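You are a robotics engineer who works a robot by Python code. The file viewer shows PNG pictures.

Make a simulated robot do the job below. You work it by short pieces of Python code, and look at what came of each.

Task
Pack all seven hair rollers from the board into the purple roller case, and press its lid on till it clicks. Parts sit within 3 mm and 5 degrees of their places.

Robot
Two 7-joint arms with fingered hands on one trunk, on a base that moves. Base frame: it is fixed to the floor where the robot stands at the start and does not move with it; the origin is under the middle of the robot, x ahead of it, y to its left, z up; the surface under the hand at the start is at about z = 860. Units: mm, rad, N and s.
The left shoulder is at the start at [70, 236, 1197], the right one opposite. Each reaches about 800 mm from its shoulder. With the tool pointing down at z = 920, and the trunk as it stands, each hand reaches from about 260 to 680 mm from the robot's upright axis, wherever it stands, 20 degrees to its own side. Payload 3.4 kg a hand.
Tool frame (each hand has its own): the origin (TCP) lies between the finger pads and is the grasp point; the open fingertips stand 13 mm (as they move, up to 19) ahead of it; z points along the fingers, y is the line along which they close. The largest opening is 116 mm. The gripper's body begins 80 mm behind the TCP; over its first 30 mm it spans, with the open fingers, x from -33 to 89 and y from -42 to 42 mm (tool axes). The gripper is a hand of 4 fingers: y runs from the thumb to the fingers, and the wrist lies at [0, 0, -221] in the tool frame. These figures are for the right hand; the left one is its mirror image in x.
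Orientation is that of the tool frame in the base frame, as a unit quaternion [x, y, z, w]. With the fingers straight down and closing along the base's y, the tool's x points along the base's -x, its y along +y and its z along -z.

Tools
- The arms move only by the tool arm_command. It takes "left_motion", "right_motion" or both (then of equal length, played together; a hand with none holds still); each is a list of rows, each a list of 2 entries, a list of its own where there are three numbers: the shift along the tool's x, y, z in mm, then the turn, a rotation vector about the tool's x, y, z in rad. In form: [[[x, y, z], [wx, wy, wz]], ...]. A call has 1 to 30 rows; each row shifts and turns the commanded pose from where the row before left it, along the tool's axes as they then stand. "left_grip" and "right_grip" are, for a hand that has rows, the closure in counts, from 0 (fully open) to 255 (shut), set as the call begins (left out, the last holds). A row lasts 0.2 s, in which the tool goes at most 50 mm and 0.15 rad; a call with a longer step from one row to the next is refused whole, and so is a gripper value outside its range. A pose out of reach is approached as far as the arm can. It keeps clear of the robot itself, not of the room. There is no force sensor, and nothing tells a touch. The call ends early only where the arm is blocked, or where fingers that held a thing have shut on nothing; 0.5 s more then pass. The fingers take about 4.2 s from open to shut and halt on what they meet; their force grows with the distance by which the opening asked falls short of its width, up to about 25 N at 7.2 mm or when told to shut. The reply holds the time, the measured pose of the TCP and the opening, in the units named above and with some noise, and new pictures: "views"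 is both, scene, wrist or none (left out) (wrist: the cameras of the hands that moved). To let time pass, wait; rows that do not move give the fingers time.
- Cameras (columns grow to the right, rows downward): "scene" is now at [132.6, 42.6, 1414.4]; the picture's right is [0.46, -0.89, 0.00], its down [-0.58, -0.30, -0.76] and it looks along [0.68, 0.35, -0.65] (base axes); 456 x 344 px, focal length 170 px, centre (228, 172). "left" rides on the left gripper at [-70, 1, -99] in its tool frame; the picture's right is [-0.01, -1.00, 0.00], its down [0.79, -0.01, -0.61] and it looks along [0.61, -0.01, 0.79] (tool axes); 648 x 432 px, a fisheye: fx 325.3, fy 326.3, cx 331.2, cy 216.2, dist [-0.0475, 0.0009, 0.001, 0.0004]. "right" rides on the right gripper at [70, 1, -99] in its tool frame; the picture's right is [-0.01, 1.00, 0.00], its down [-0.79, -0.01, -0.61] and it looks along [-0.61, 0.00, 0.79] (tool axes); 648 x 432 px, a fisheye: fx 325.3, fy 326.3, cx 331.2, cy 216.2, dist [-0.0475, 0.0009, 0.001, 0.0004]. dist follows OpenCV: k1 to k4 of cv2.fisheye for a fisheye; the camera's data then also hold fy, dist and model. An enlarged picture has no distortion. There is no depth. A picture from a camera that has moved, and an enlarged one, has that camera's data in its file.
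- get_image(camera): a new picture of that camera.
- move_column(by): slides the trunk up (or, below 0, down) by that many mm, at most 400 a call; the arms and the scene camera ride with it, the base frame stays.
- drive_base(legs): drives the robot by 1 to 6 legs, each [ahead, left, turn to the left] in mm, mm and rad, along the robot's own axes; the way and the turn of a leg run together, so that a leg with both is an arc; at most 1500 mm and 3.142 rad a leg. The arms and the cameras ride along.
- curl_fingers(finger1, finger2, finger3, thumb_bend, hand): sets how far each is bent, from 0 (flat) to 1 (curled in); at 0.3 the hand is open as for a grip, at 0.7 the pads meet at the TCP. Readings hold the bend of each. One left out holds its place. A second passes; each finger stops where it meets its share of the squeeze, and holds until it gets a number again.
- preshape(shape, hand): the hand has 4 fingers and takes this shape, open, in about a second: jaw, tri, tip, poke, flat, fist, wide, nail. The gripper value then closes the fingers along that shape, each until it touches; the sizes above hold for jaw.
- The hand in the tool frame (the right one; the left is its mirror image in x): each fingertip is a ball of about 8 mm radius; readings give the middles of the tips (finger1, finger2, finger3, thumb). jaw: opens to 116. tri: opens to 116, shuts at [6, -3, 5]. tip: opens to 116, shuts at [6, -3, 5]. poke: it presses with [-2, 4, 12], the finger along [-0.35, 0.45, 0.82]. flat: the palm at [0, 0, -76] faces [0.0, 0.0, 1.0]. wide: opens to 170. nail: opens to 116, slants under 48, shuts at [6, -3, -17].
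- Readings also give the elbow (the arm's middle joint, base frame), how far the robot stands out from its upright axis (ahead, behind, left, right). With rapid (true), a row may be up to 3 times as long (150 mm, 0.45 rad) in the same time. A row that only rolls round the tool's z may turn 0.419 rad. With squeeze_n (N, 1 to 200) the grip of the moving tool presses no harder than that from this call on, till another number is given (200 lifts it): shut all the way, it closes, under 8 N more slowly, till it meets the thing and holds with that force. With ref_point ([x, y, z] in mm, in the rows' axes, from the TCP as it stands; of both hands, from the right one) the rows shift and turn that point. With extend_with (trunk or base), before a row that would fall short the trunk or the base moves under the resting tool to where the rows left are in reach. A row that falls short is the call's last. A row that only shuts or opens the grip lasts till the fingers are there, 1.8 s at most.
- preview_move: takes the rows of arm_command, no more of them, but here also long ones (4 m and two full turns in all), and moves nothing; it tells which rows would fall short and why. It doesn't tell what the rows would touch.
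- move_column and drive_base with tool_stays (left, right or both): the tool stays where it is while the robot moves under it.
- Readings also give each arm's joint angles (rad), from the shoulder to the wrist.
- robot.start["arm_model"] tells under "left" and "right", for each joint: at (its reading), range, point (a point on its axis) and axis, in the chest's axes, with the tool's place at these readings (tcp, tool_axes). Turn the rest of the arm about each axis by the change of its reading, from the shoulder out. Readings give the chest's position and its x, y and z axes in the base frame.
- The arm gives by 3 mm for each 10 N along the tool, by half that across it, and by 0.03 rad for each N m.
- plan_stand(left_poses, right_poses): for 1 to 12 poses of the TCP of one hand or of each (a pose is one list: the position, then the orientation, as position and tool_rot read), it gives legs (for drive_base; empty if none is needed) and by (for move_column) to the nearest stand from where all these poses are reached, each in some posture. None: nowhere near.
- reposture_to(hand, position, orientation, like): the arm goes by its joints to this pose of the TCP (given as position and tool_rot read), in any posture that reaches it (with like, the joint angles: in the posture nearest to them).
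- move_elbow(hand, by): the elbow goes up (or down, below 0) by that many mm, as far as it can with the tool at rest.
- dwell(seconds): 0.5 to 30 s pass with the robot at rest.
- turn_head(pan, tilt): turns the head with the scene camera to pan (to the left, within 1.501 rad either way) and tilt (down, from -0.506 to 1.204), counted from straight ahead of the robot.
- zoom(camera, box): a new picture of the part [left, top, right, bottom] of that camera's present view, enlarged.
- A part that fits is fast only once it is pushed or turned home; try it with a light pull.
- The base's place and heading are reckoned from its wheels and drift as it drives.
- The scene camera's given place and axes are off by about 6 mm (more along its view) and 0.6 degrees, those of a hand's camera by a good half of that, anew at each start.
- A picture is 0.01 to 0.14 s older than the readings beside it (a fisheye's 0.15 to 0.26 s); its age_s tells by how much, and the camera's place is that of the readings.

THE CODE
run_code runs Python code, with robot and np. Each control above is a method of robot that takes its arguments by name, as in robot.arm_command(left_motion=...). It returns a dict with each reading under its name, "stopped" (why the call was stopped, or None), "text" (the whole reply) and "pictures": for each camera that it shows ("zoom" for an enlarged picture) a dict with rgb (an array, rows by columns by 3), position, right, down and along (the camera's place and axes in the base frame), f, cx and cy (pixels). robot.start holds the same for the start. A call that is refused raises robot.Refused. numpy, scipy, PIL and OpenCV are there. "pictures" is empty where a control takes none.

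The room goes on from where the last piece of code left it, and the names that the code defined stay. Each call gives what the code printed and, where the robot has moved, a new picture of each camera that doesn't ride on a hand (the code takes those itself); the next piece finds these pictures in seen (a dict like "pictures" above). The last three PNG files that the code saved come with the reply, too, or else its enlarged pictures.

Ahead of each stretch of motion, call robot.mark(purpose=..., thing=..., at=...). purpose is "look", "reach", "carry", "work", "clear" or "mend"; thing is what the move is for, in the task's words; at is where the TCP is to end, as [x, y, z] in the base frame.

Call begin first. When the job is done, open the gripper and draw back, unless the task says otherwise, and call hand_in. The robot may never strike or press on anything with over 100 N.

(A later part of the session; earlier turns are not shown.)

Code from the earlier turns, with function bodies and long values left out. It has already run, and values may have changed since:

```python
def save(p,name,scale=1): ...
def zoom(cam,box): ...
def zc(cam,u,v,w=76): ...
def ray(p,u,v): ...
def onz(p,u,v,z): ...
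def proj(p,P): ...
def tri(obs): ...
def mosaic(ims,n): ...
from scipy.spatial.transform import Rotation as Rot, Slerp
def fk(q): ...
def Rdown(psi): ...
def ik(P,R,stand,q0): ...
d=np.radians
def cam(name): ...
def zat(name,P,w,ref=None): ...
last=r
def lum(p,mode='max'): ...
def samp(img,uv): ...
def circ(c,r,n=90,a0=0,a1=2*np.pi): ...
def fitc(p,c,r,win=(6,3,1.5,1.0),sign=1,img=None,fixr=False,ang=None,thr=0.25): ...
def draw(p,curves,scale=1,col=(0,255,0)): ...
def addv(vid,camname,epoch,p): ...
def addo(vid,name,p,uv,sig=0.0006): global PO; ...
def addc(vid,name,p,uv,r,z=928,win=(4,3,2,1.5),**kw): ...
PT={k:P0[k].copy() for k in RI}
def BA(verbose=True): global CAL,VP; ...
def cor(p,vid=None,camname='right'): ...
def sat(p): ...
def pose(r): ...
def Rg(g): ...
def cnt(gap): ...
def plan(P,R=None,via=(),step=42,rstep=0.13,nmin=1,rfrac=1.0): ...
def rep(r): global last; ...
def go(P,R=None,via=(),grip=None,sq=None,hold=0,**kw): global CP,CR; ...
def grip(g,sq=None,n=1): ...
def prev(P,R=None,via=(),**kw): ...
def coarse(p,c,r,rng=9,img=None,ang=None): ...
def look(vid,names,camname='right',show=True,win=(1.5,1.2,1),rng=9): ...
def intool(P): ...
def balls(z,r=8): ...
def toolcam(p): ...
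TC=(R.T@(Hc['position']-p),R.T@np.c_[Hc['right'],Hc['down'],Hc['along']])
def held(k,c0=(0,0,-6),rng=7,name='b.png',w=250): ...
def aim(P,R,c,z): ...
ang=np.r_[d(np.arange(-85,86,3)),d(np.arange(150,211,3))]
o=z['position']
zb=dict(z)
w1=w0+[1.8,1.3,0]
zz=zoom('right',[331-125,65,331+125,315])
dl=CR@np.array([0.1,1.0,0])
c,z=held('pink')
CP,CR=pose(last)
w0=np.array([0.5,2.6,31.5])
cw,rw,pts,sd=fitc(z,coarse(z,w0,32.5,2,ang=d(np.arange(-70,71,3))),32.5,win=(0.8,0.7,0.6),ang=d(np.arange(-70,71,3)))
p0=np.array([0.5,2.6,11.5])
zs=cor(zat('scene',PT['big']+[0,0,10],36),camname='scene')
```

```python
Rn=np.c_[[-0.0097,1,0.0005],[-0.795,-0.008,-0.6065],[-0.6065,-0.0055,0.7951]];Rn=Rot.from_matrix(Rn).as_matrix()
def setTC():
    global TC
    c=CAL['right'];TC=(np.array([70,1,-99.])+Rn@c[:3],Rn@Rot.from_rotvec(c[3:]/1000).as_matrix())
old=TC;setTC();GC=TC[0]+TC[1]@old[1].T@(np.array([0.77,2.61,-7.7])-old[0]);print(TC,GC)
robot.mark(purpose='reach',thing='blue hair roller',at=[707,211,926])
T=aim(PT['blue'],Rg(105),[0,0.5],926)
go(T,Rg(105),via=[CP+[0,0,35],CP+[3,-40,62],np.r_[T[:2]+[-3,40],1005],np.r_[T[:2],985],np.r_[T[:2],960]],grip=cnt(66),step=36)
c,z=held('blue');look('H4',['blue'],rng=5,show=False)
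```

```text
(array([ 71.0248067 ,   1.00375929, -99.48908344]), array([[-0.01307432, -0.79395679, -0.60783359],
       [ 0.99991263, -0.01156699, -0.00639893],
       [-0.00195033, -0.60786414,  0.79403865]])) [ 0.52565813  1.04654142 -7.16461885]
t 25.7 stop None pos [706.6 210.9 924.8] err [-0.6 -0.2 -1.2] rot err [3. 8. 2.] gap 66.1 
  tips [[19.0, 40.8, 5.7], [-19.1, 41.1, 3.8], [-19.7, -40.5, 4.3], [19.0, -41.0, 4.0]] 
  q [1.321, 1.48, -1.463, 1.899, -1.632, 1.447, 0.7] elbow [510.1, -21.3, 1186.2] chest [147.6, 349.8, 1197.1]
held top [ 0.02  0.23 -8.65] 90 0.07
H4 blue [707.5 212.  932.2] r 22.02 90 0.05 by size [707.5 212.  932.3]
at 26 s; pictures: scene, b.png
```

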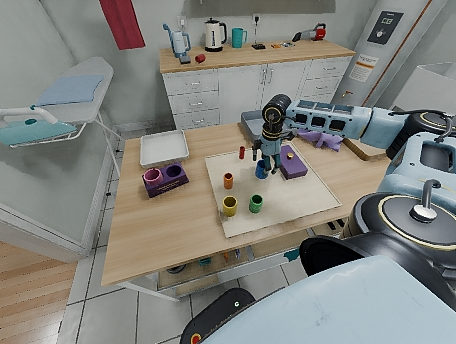

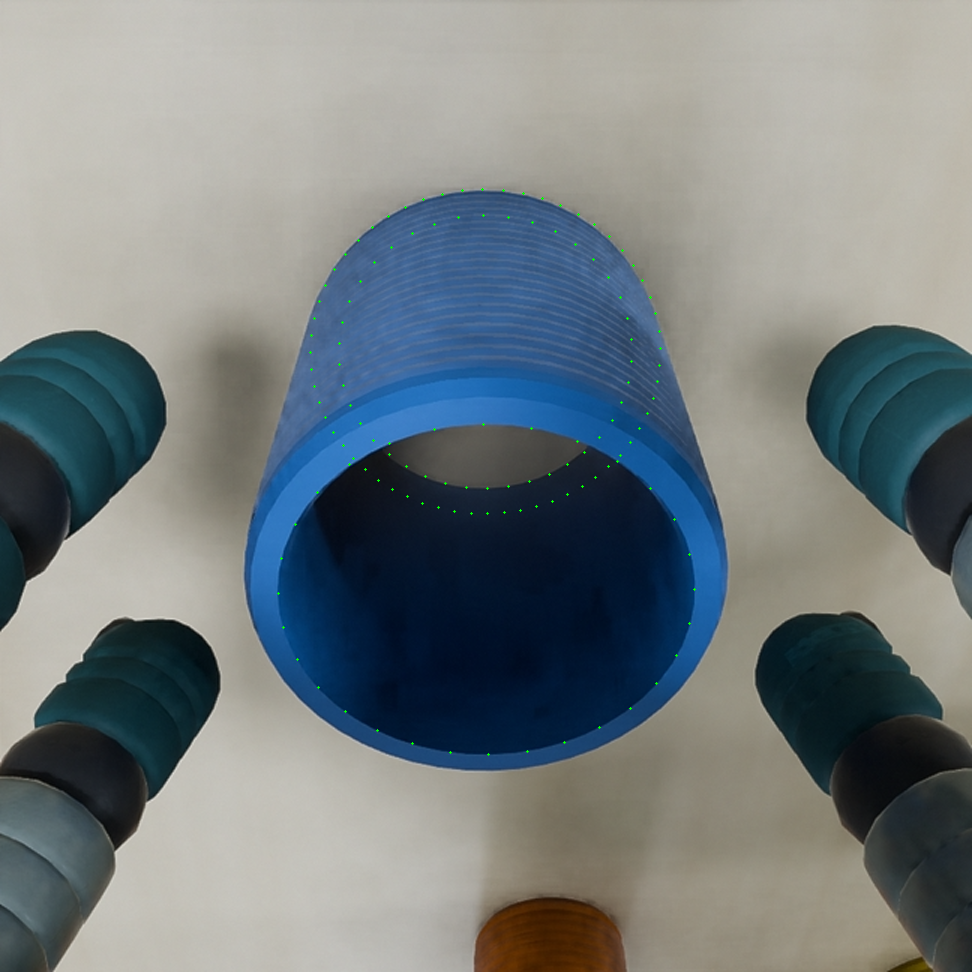

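```python
grip(cnt(26),sq=10)
c,z=held('blue')
save(zat('scene',PT['blue'],36),'c.png',2)
```

```text
t 26.7 stop None pos [706.6 211.1 924.8] err [-0.6 -0.  -1.2] rot err [3. 8. 2.] gap 35.2 
  tips [[19.3, 24.8, 4.4], [-19.1, 25.7, 4.0], [-19.0, -24.7, 4.3], [18.6, -23.5, 4.7]] 
  q [1.321, 1.48, -1.463, 1.899, -1.632, 1.447, 0.7] elbow [510.1, -21.3, 1186.2] chest [147.6, 349.8, 1197.1]
held top [ 0.25  0.54 -8.65] 90 0.11
at 27 s; pictures: scene, b.png, c.png
```

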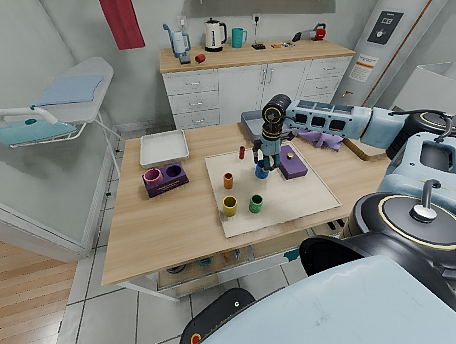

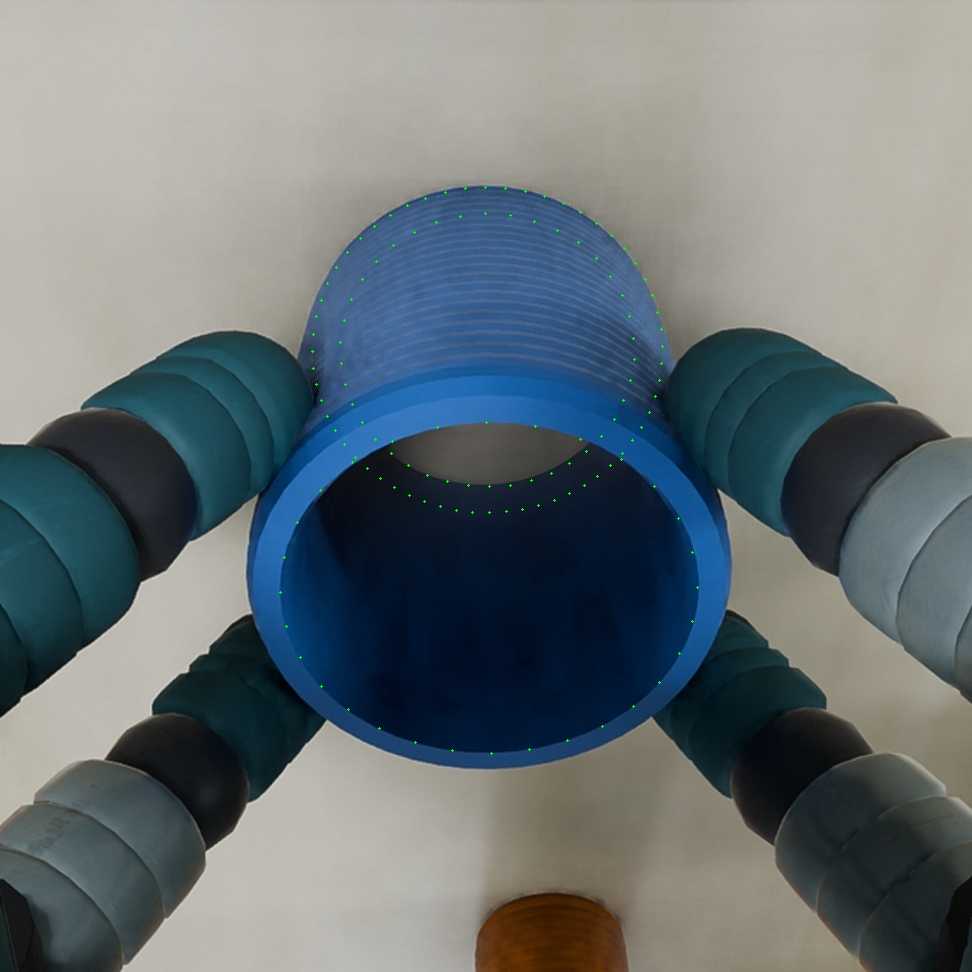

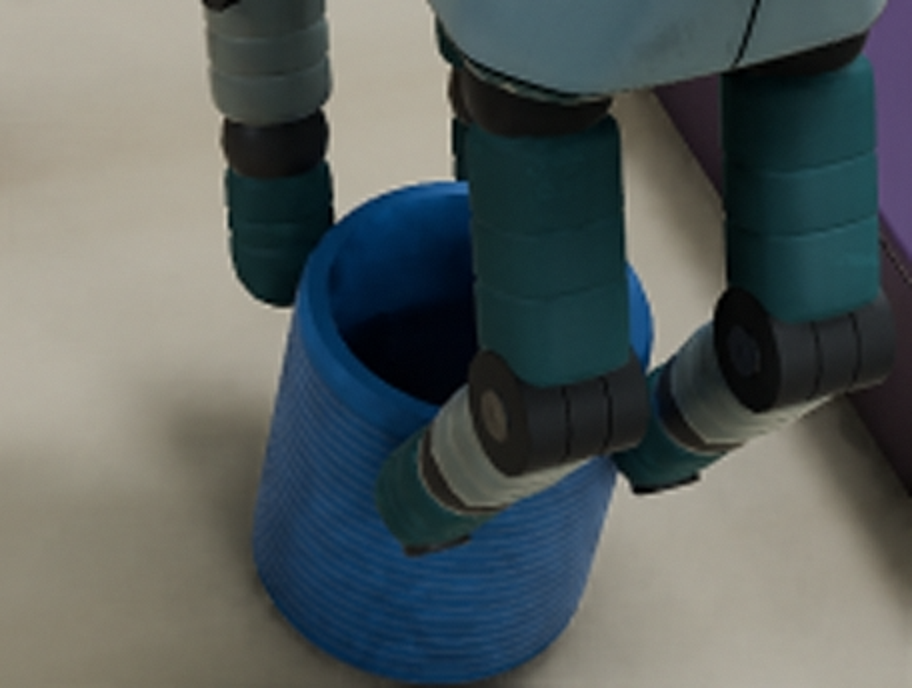

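```python
robot.mark(purpose='carry',thing='blue hair roller',at=[708,550,926])
T=aim(PT['small'],Rg(115),c,975)
go(T,Rg(115),via=[CP+[0,0,60],CP+[0,30,100],np.r_[T[:2]+[0,-50],1020]],step=36)
c,z=held('blue')
def target(z,P,r,rng=2.0,a=80,far=0,name='b.png',w0=None,extra=()):
    w0=intool(P) if w0 is None else np.array(w0,float);ang=d(np.arange(-a,a+1,3))
    if far:ang=np.r_[ang,d(np.arange(180-far,181+far,3))]
    cw,rw,pts,sd=fitc(z,coarse(z,w0,r,rng,ang=ang) if rng else w0,r,win=(0.9,0.7,0.6),ang=ang);o=z['position']
    print('pred',w0.round(1),'fit',cw.round(2),round(rw,2),len(pts),round(sd,2),'by size',(o+(cw-o)*r/rw).round(2))
    zb=dict(z);zb['rgb']=255*(z['rgb']/255.)**.7;save(draw(zb,[circ(cw,rw,60)]+list(extra),1.5),name);return cw
cw=target(z,PT['small'],29.5,name='a.png')
save(zat('scene',PT['small']+[0,0,10],50),'c.png',2)
```

```text
t 30.5 stop None pos [706.8 549.  974.6] err [-1.6 -1.2 -0.4] rot err [-2.  1. -4.] gap 35.7 
  tips [[19.3, 24.8, 4.4], [-19.1, 25.7, 4.0], [-19.0, -24.7, 4.3], [18.6, -23.5, 4.7]] 
  q [1.51, 0.337, -1.468, 1.073, -1.663, 1.616, 0.841] elbow [589.6, 267.2, 1185.9] chest [147.3, 352.1, 1198.9]
held top [ 0.1   0.57 -8.83] 90 0.13
pred [-0.3 -1.5 62.4] fit [ 0.27  1.09 62.42] 29.45 54 0.03 by size [ 0.15  1.09 62.71]
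at 30 s; pictures: scene, b.png, a.png, c.png
```

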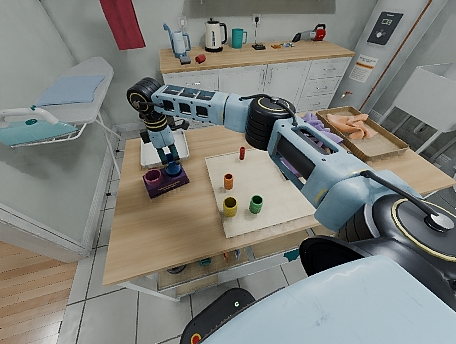

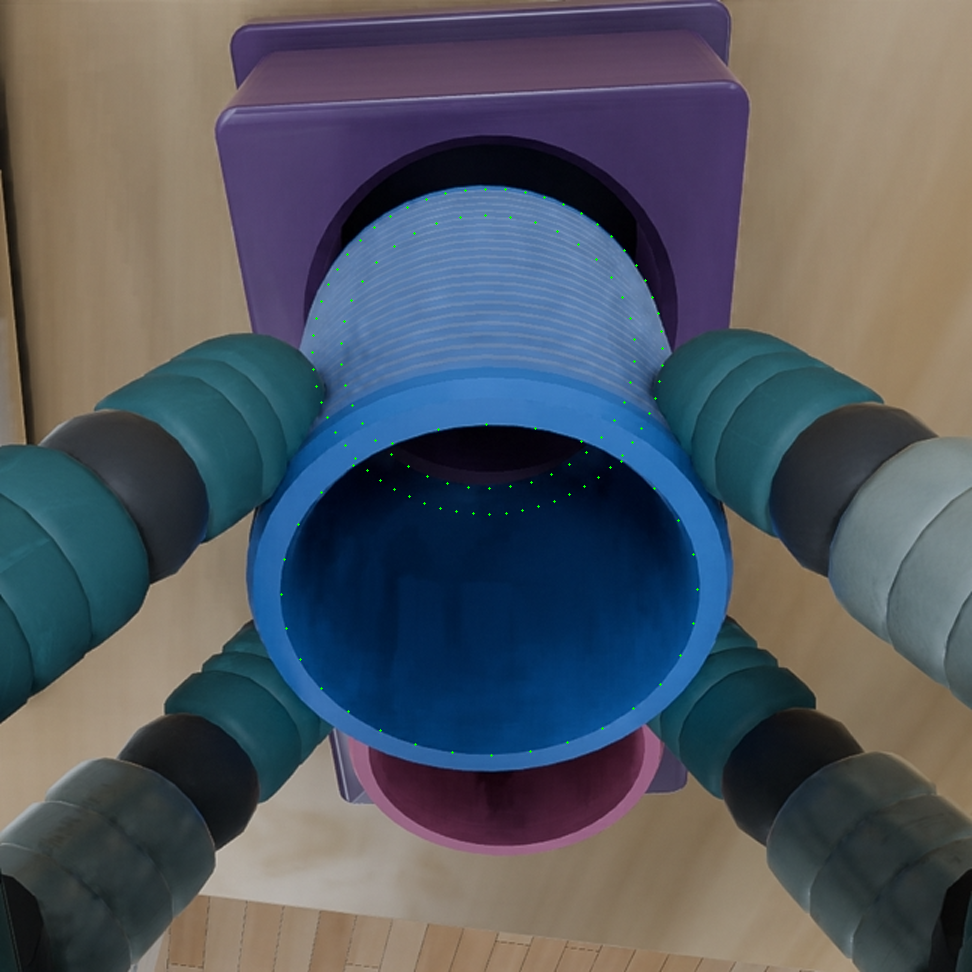

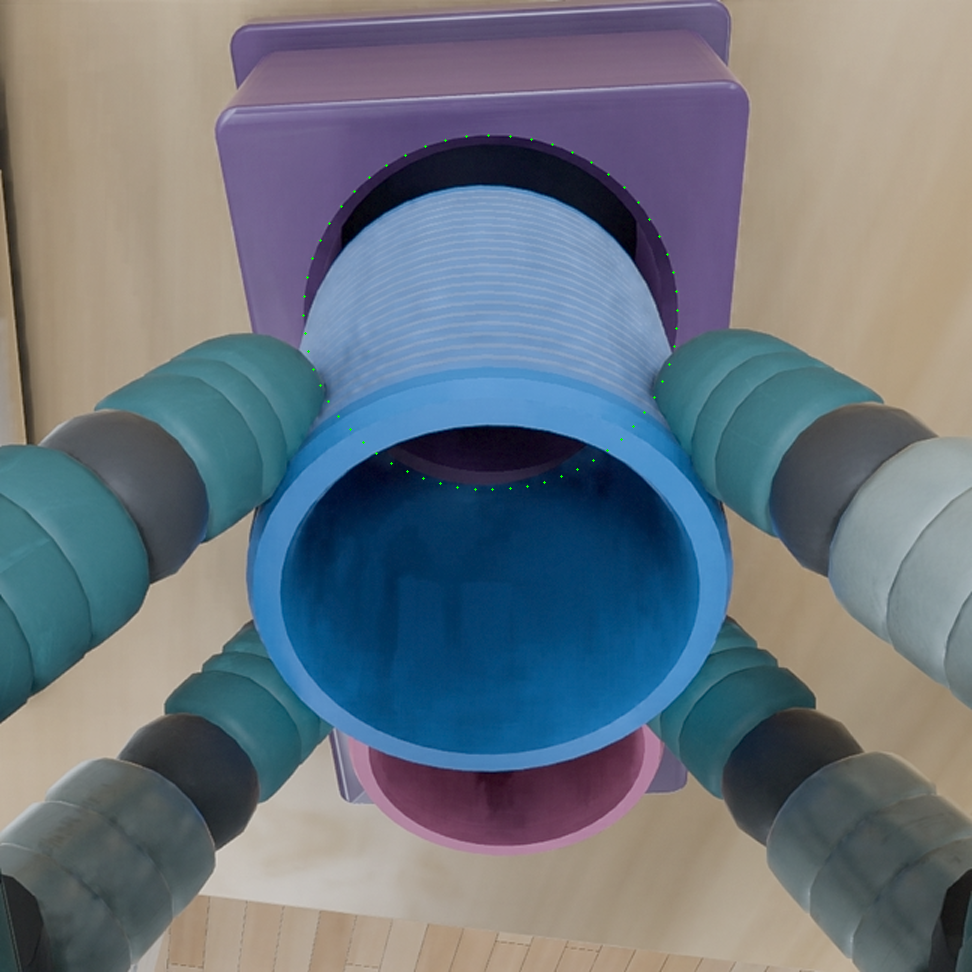

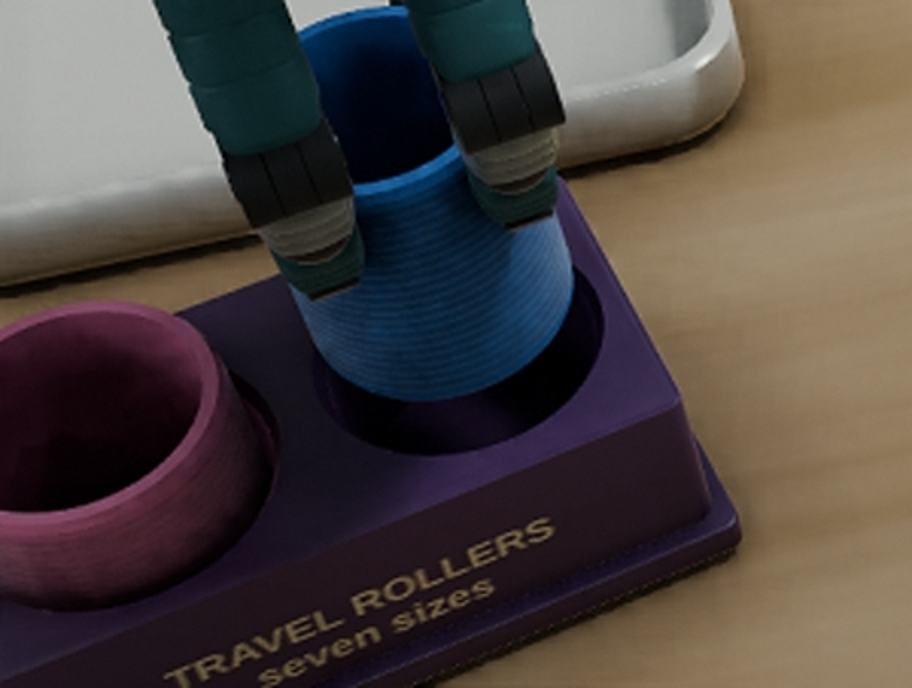

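```python
Zcase1=z;CW1=cw.copy();CPcase1=(CP.copy(),CR.copy())
go(CP+[0,0,-24],step=6)
c,z=held('blue');cw=target(z,PT['small'],29.5,name='a.png',w0=cw-[0,0,24],a=65)
```

```text
t 32.9 stop None pos [709.6 550.4 949.7] err [ 1.2  0.2 -1.3] rot err [-3.  2. -4.] gap 35.4 
  tips [[19.3, 24.8, 4.4], [-19.1, 25.7, 4.0], [-19.0, -24.7, 4.3], [18.6, -23.5, 4.7]] 
  q [1.47, 0.335, -1.484, 1.061, -1.679, 1.573, 0.831] elbow [586.0, 266.7, 1176.7] chest [147.1, 352.0, 1198.9]
held top [ 0.21  0.6  -8.96] 90 0.09
pred [ 0.3  1.1 38.4] fit [-0.2   1.9  38.42] 29.6 44 0.04 by size [3.000e-02 1.900e+00 3.798e+01]
at 33 s; pictures: scene, b.png, a.png
```

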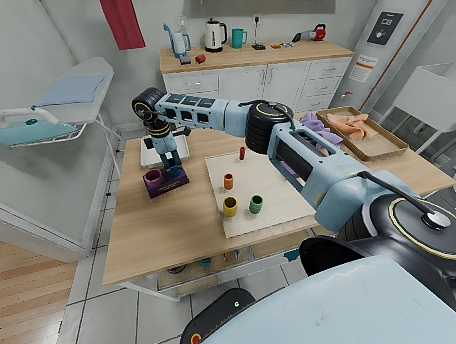

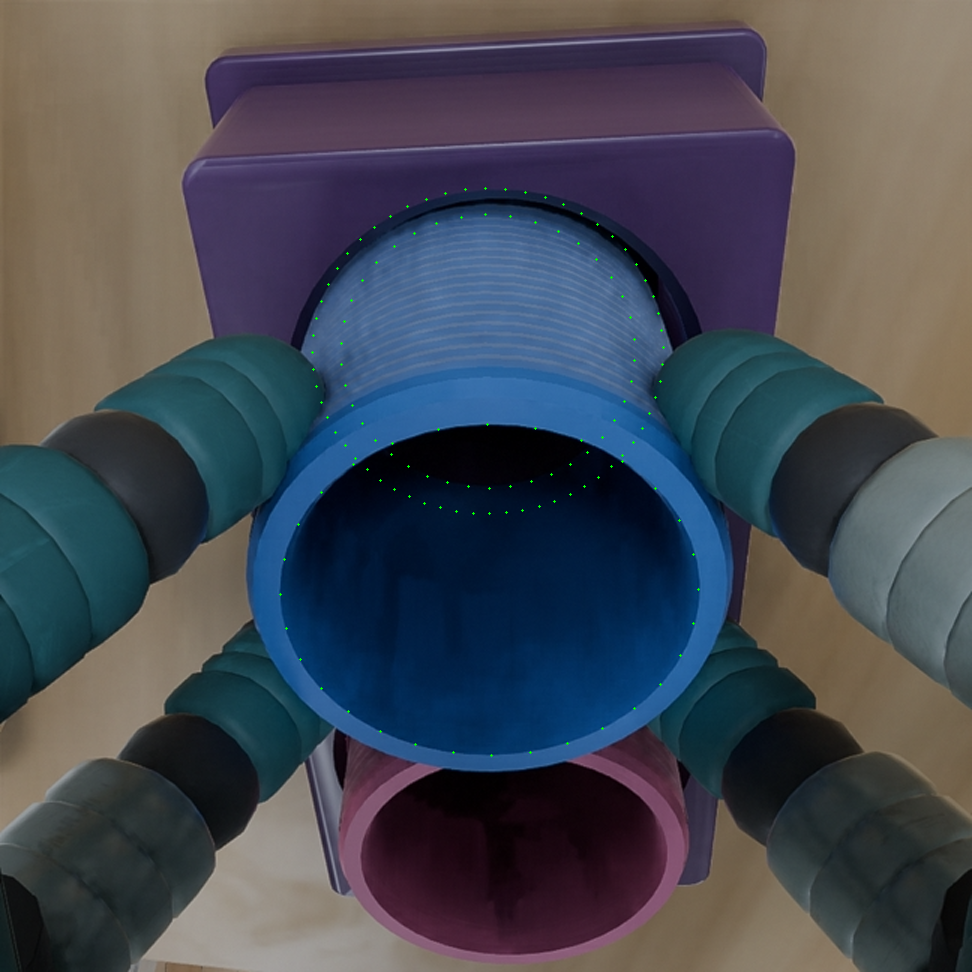

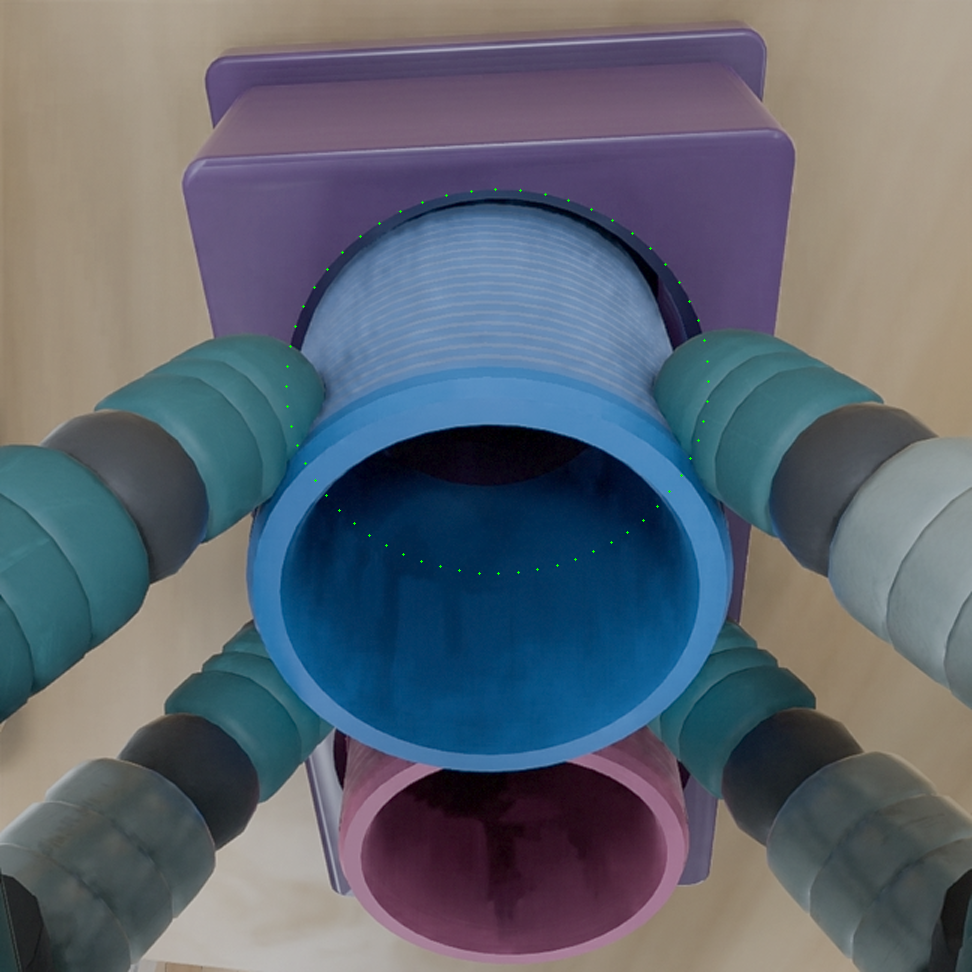

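```python
Zcase2=z;CW2=cw.copy()
go(CP+CR@[-0.1,0.9,0]+[0,0,-25.3],step=6)
c,z=held('blue');cw=target(z,PT['small'],29.5,name='a.png',w0=[0,1,12.7],a=40)
save(zat('scene',PT['small']+[0,0,10],40),'c.png',2)
```

```text
t 34.5 stop None pos [708.4 547.9 925.4] err [ 0.9 -2.1 -0.3] rot err [-2.  1. -4.] gap 35.5 
  tips [[19.3, 24.8, 4.4], [-19.1, 25.7, 4.0], [-19.0, -24.7, 4.3], [18.6, -23.5, 4.7]] 
  q [1.431, 0.33, -1.499, 1.051, -1.698, 1.527, 0.829] elbow [587.3, 266.4, 1166.2] chest [146.8, 351.7, 1199.0]
held top [ 0.34  0.49 -9.25] 90 0.09
pred [ 0.   1.  12.7] fit [ 1.72  1.13 12.7 ] 26.52 25 0.02 by size [-6.07  1.14 25.32]
at 35 s; pictures: scene, b.png, a.png, c.png
```

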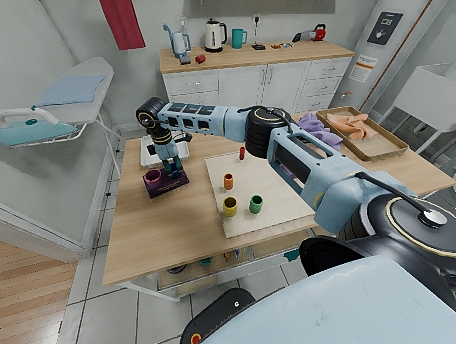

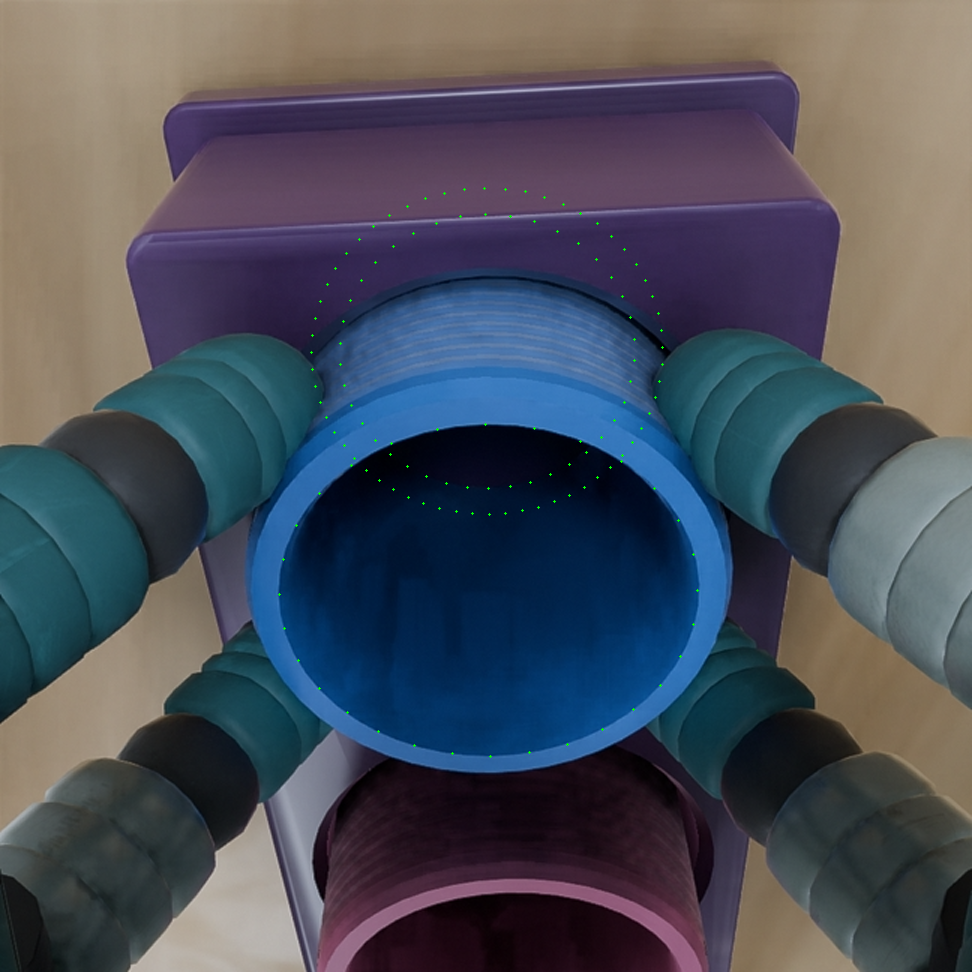

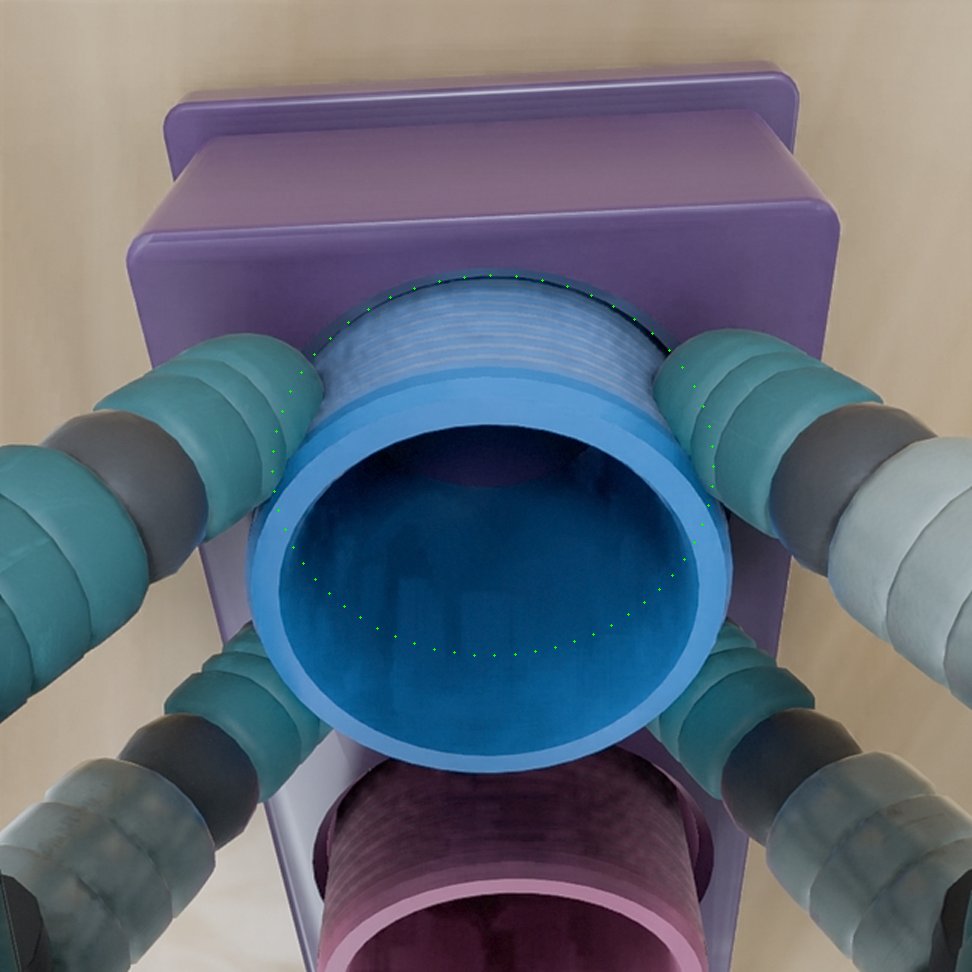

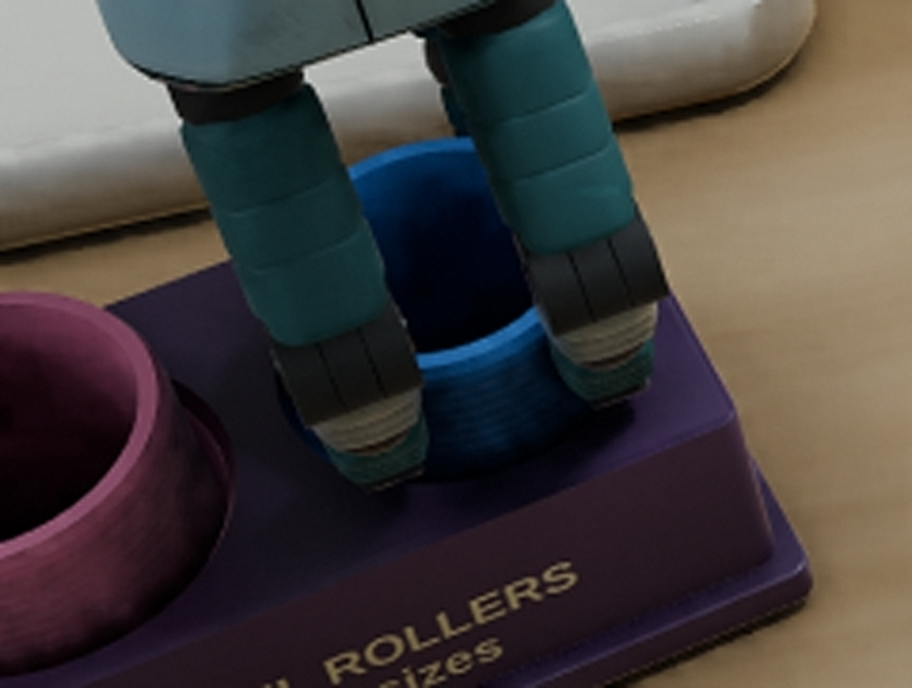

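```python
robot.mark(purpose='clear',thing='blue hair roller',at=[708,550,970])
grip(cnt(56))
c,z=held('blue',name='a.png')
robot.mark(purpose='reach',thing='yellow hair roller',at=[553,349,930])
def reach(k,g,gap,zt=930,zc=985,off=(0,0.5)):
    T=aim(PT[k],Rg(g),off,zt);e=np.r_[(T-CP)[:2],0];e/=np.linalg.norm(e)
    return go(T,Rg(g),via=[np.r_[CP[:2],zc-25],np.r_[CP[:2],zc-5],np.r_[CP[:2],zc+5]+40*e,np.r_[T[:2],zc+5]-40*e,np.r_[T[:2],zc-5],np.r_[T[:2],zc-25]],grip=None if gap is None else cnt(gap),step=34)
reach('yellow',115,None)
c,z=held('yellow',c0=(0,0,-4))
```

```text
t 35.6 stop None pos [707.8 548.  924.3] err [ 0.3 -2.  -1.4] rot err [-3. -1. -4.] gap 56.3 
  tips [[19.1, 36.0, 4.1], [-18.9, 36.2, 4.2], [-19.7, -36.2, 4.3], [18.5, -35.7, 4.2]] 
  q [1.429, 0.33, -1.501, 1.051, -1.7, 1.525, 0.829] elbow [587.3, 266.4, 1166.2] chest [147.2, 352.0, 1198.9]
held top [  0.86   0.7  -11.58] 90 0.07
t 39.0 stop None pos [553.4 347.9 928.5] err [ 0.1 -1.6 -1.5] rot err [-1.  3. -4.] gap 56.0 
  tips [[19.1, 36.0, 4.1], [-18.9, 36.2, 4.2], [-19.7, -36.2, 4.3], [18.5, -35.7, 4.2]] 
  q [1.304, 1.171, -1.473, 2.328, -1.749, 1.534, 1.265] elbow [561.2, 42.7, 1169.3] chest [146.8, 349.0, 1199.6]
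held top [ 0.04  1.04 -3.53] 89 0.08
at 39 s; pictures: scene, a.png, b.png
```

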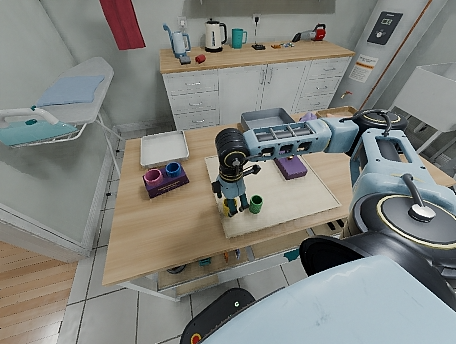

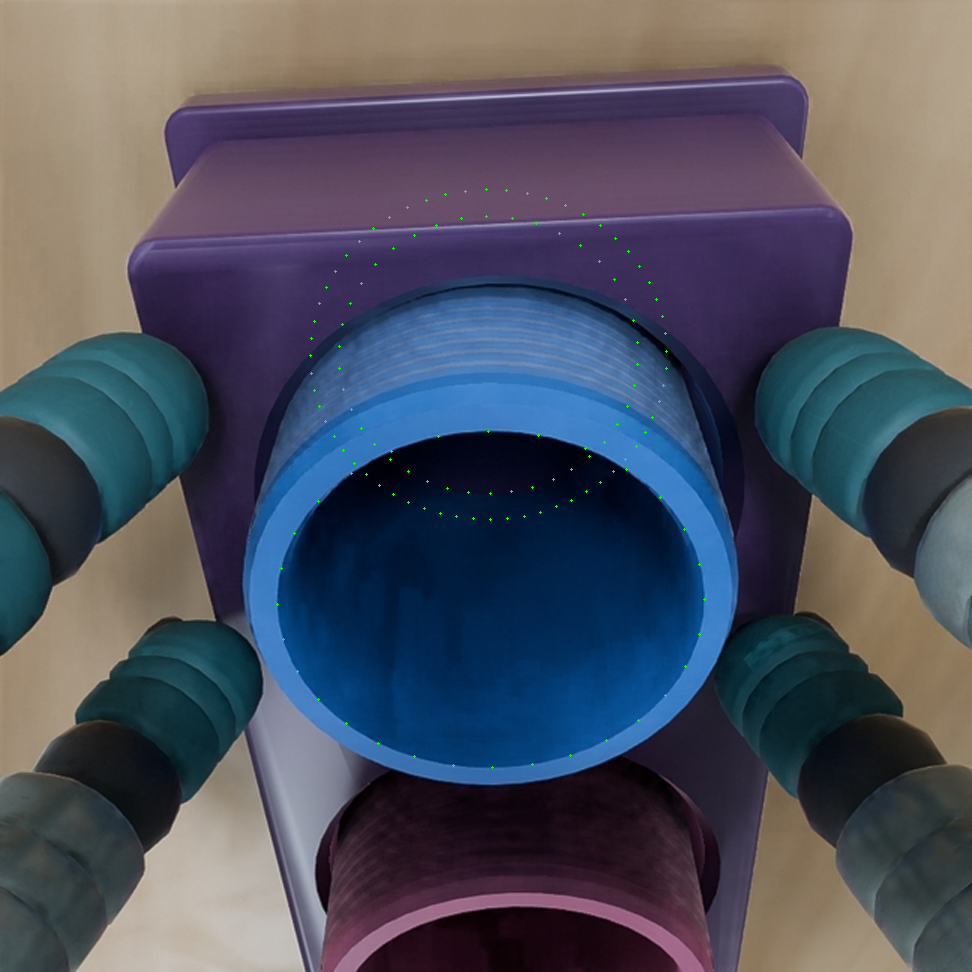

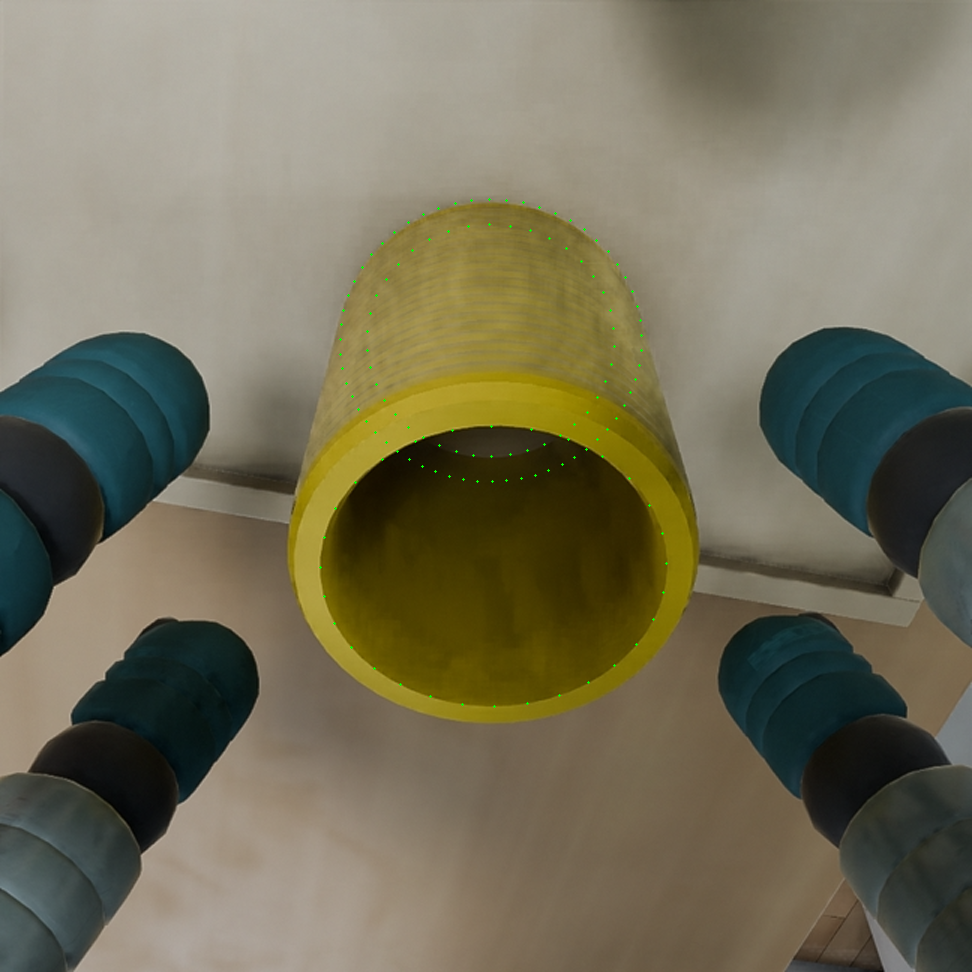

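```python
grip(cnt(18),sq=10)
c,z=held('yellow',c0=(0,0,-4))
assert 22<last['right_finger_gap']<34
robot.mark(purpose='carry',thing='yellow hair roller',at=[676,613,948])
def carry(P,c,g=115,zt=1002,zc=1030):
    T=aim(P,Rg(g),c,zt);e=np.r_[(T-CP)[:2],0];e/=np.linalg.norm(e)
    return go(T,Rg(g),via=[CP+[0,0,55],np.r_[CP[:2],zc]+20*e,np.r_[T[:2],zc]-30*e],step=32)
carry(PT['big'],c)
c,z=held('yellow',c0=(0,0,-4))
cw=target(z,PT['big']+[0,0,22],25,rng=3,name='a.png')
save(zat('scene',PT['big']+[0,0,35],50),'c.png',2)
```

```text
t 41.1 stop None pos [552.3 350.2 927.8] err [-1.   0.7 -2.2] rot err [-3. -1. -4.] gap 29.7 
  tips [[19.2, 21.4, 4.9], [-18.6, 22.5, 3.6], [-18.4, -21.7, 3.9], [19.2, -20.1, 3.1]] 
  q [1.391, 1.171, -1.546, 2.332, -1.719, 1.518, 1.272] elbow [565.6, 42.9, 1171.7] chest [146.8, 351.3, 1193.1]
held top [-0.07  0.49 -3.98] 89 0.09
t 45.4 stop None pos [ 675.5  611.3 1000.7] err [-1.  -2.  -1.3] rot err [-3. -1. -4.] gap 29.7 
  tips [[19.2, 21.4, 4.9], [-18.6, 22.5, 3.6], [-18.4, -21.7, 3.9], [18.9, -20.4, 4.5]] 
  q [1.583, 0.094, -1.47, 0.84, -1.632, 1.653, 0.853] elbow [559.1, 325.6, 1201.3] chest [148.0, 352.9, 1194.2]
held top [-0.2   0.54 -3.91] 90 0.08
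pred [-1.7 -1.3 66.5] fit [-1.65  0.98 66.48] 25.11 54 0.05 by size [-1.34  0.98 65.78]
at 45 s; pictures: scene, b.png, a.png, c.png
```

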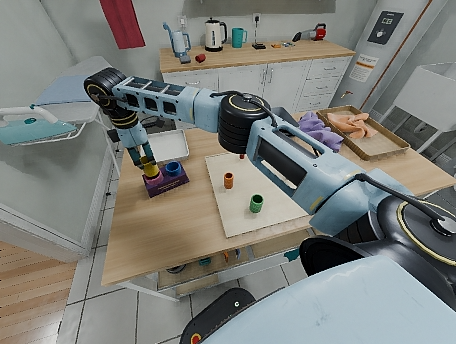

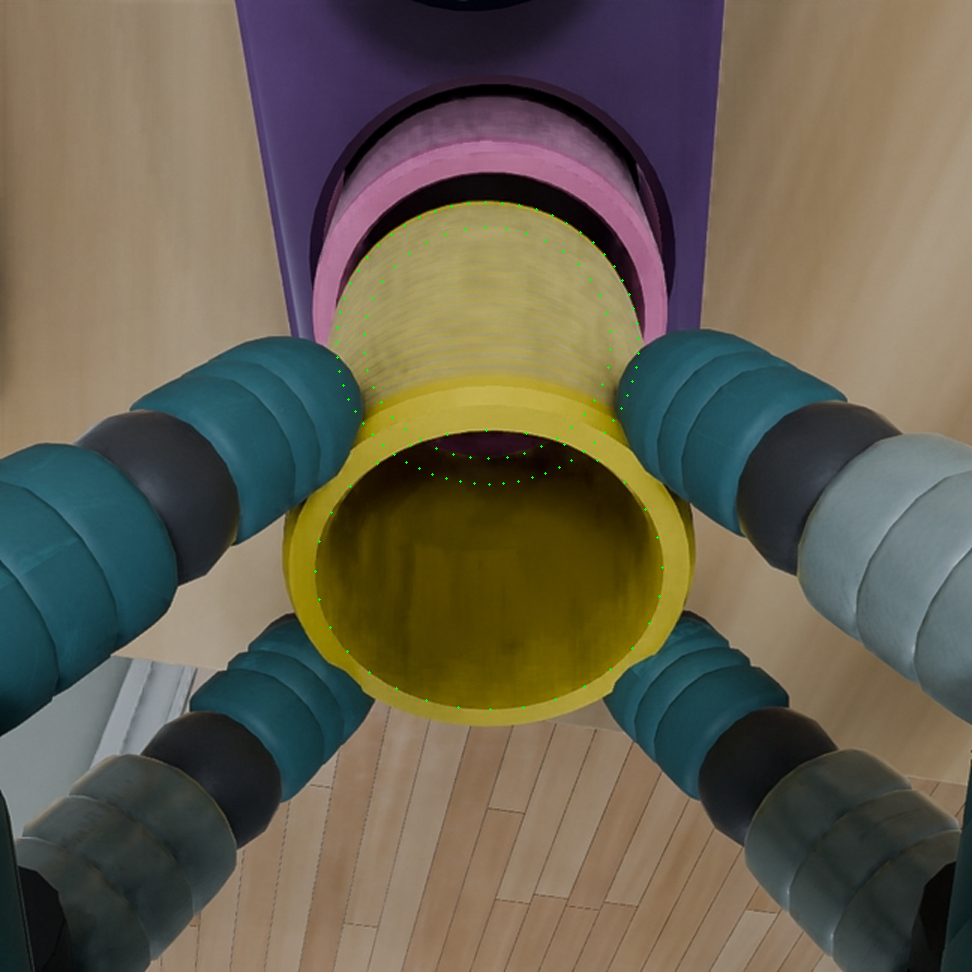

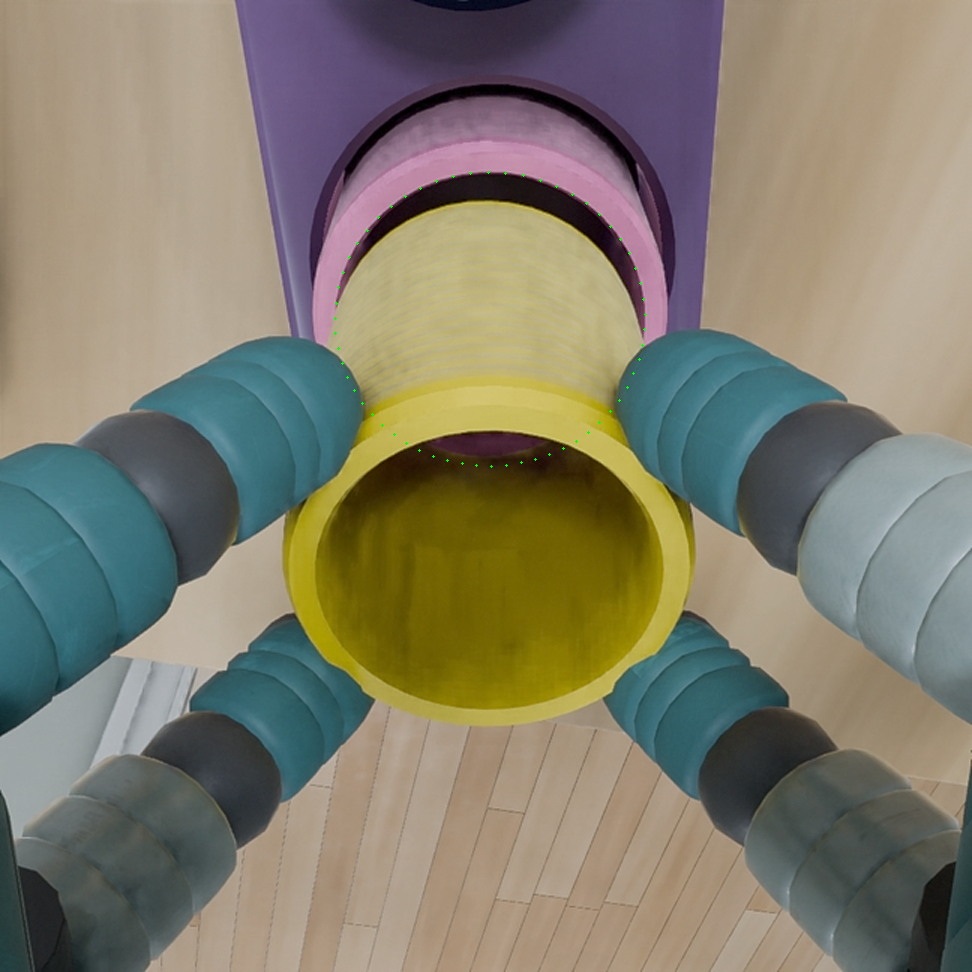

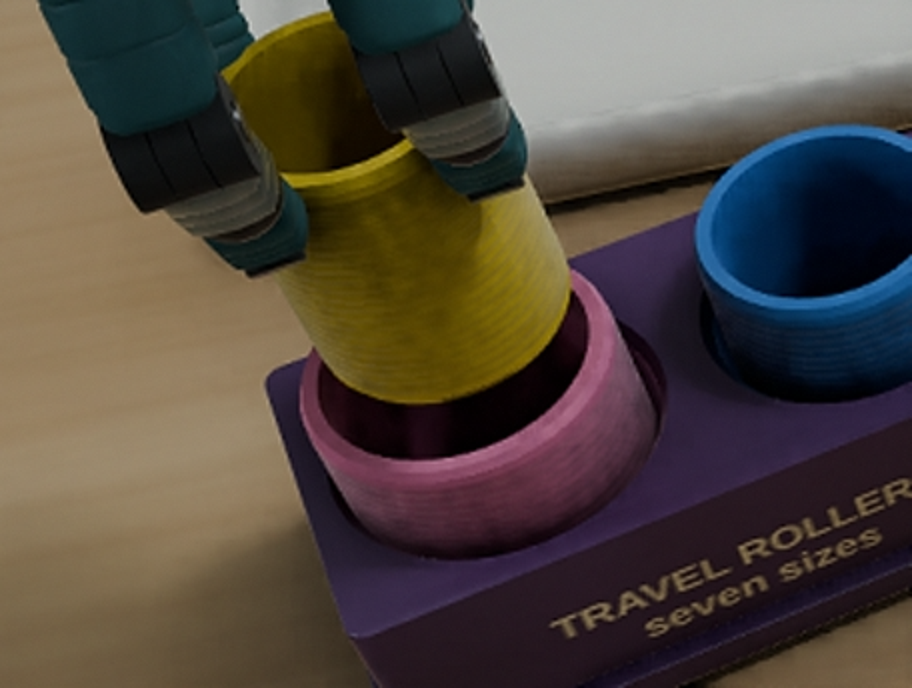

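```python
ww=target(z,None,32.5,rng=0,w0=[-0.7,1.3,87.8],name='a.png')
dl=CR@np.array([-0.9,0.5,0])
go(CP+dl+[0,0,-53],via=[CP+dl+[0,0,-6]],step=8)
c,z=held('yellow',c0=(0,0,-4))
cw=target(z,None,25,rng=2,w0=[-0.5,0.5,12.8],a=30,name='a.png')
save(zat('scene',PT['big']+[0,0,22],40),'c.png',2)
```

```text
pred [-0.7  1.3 87.8] fit [ 0.12  1.52 87.8 ] 32.24 48 0.04 by size [-0.45  1.52 89.31]
t 47.5 stop None pos [675.6 612.7 947.5] err [-0.  -1.2 -1.5] rot err [-2.  1. -4.] gap 28.8 
  tips [[19.2, 21.4, 4.9], [-18.6, 22.5, 3.6], [-18.4, -21.7, 3.9], [18.9, -20.4, 3.4]] 
  q [1.497, 0.091, -1.506, 0.836, -1.665, 1.564, 0.853] elbow [559.4, 326.3, 1174.8] chest [148.0, 352.9, 1194.2]
held top [ 0.07  0.31 -4.07] 90 0.06
pred [-0.5  0.5 12.8] fit [ 0.99  1.   12.8 ] 23.93 21 0.03 by size [-2.14  1.   17.81]
at 48 s; pictures: scene, b.png, a.png, c.png
```

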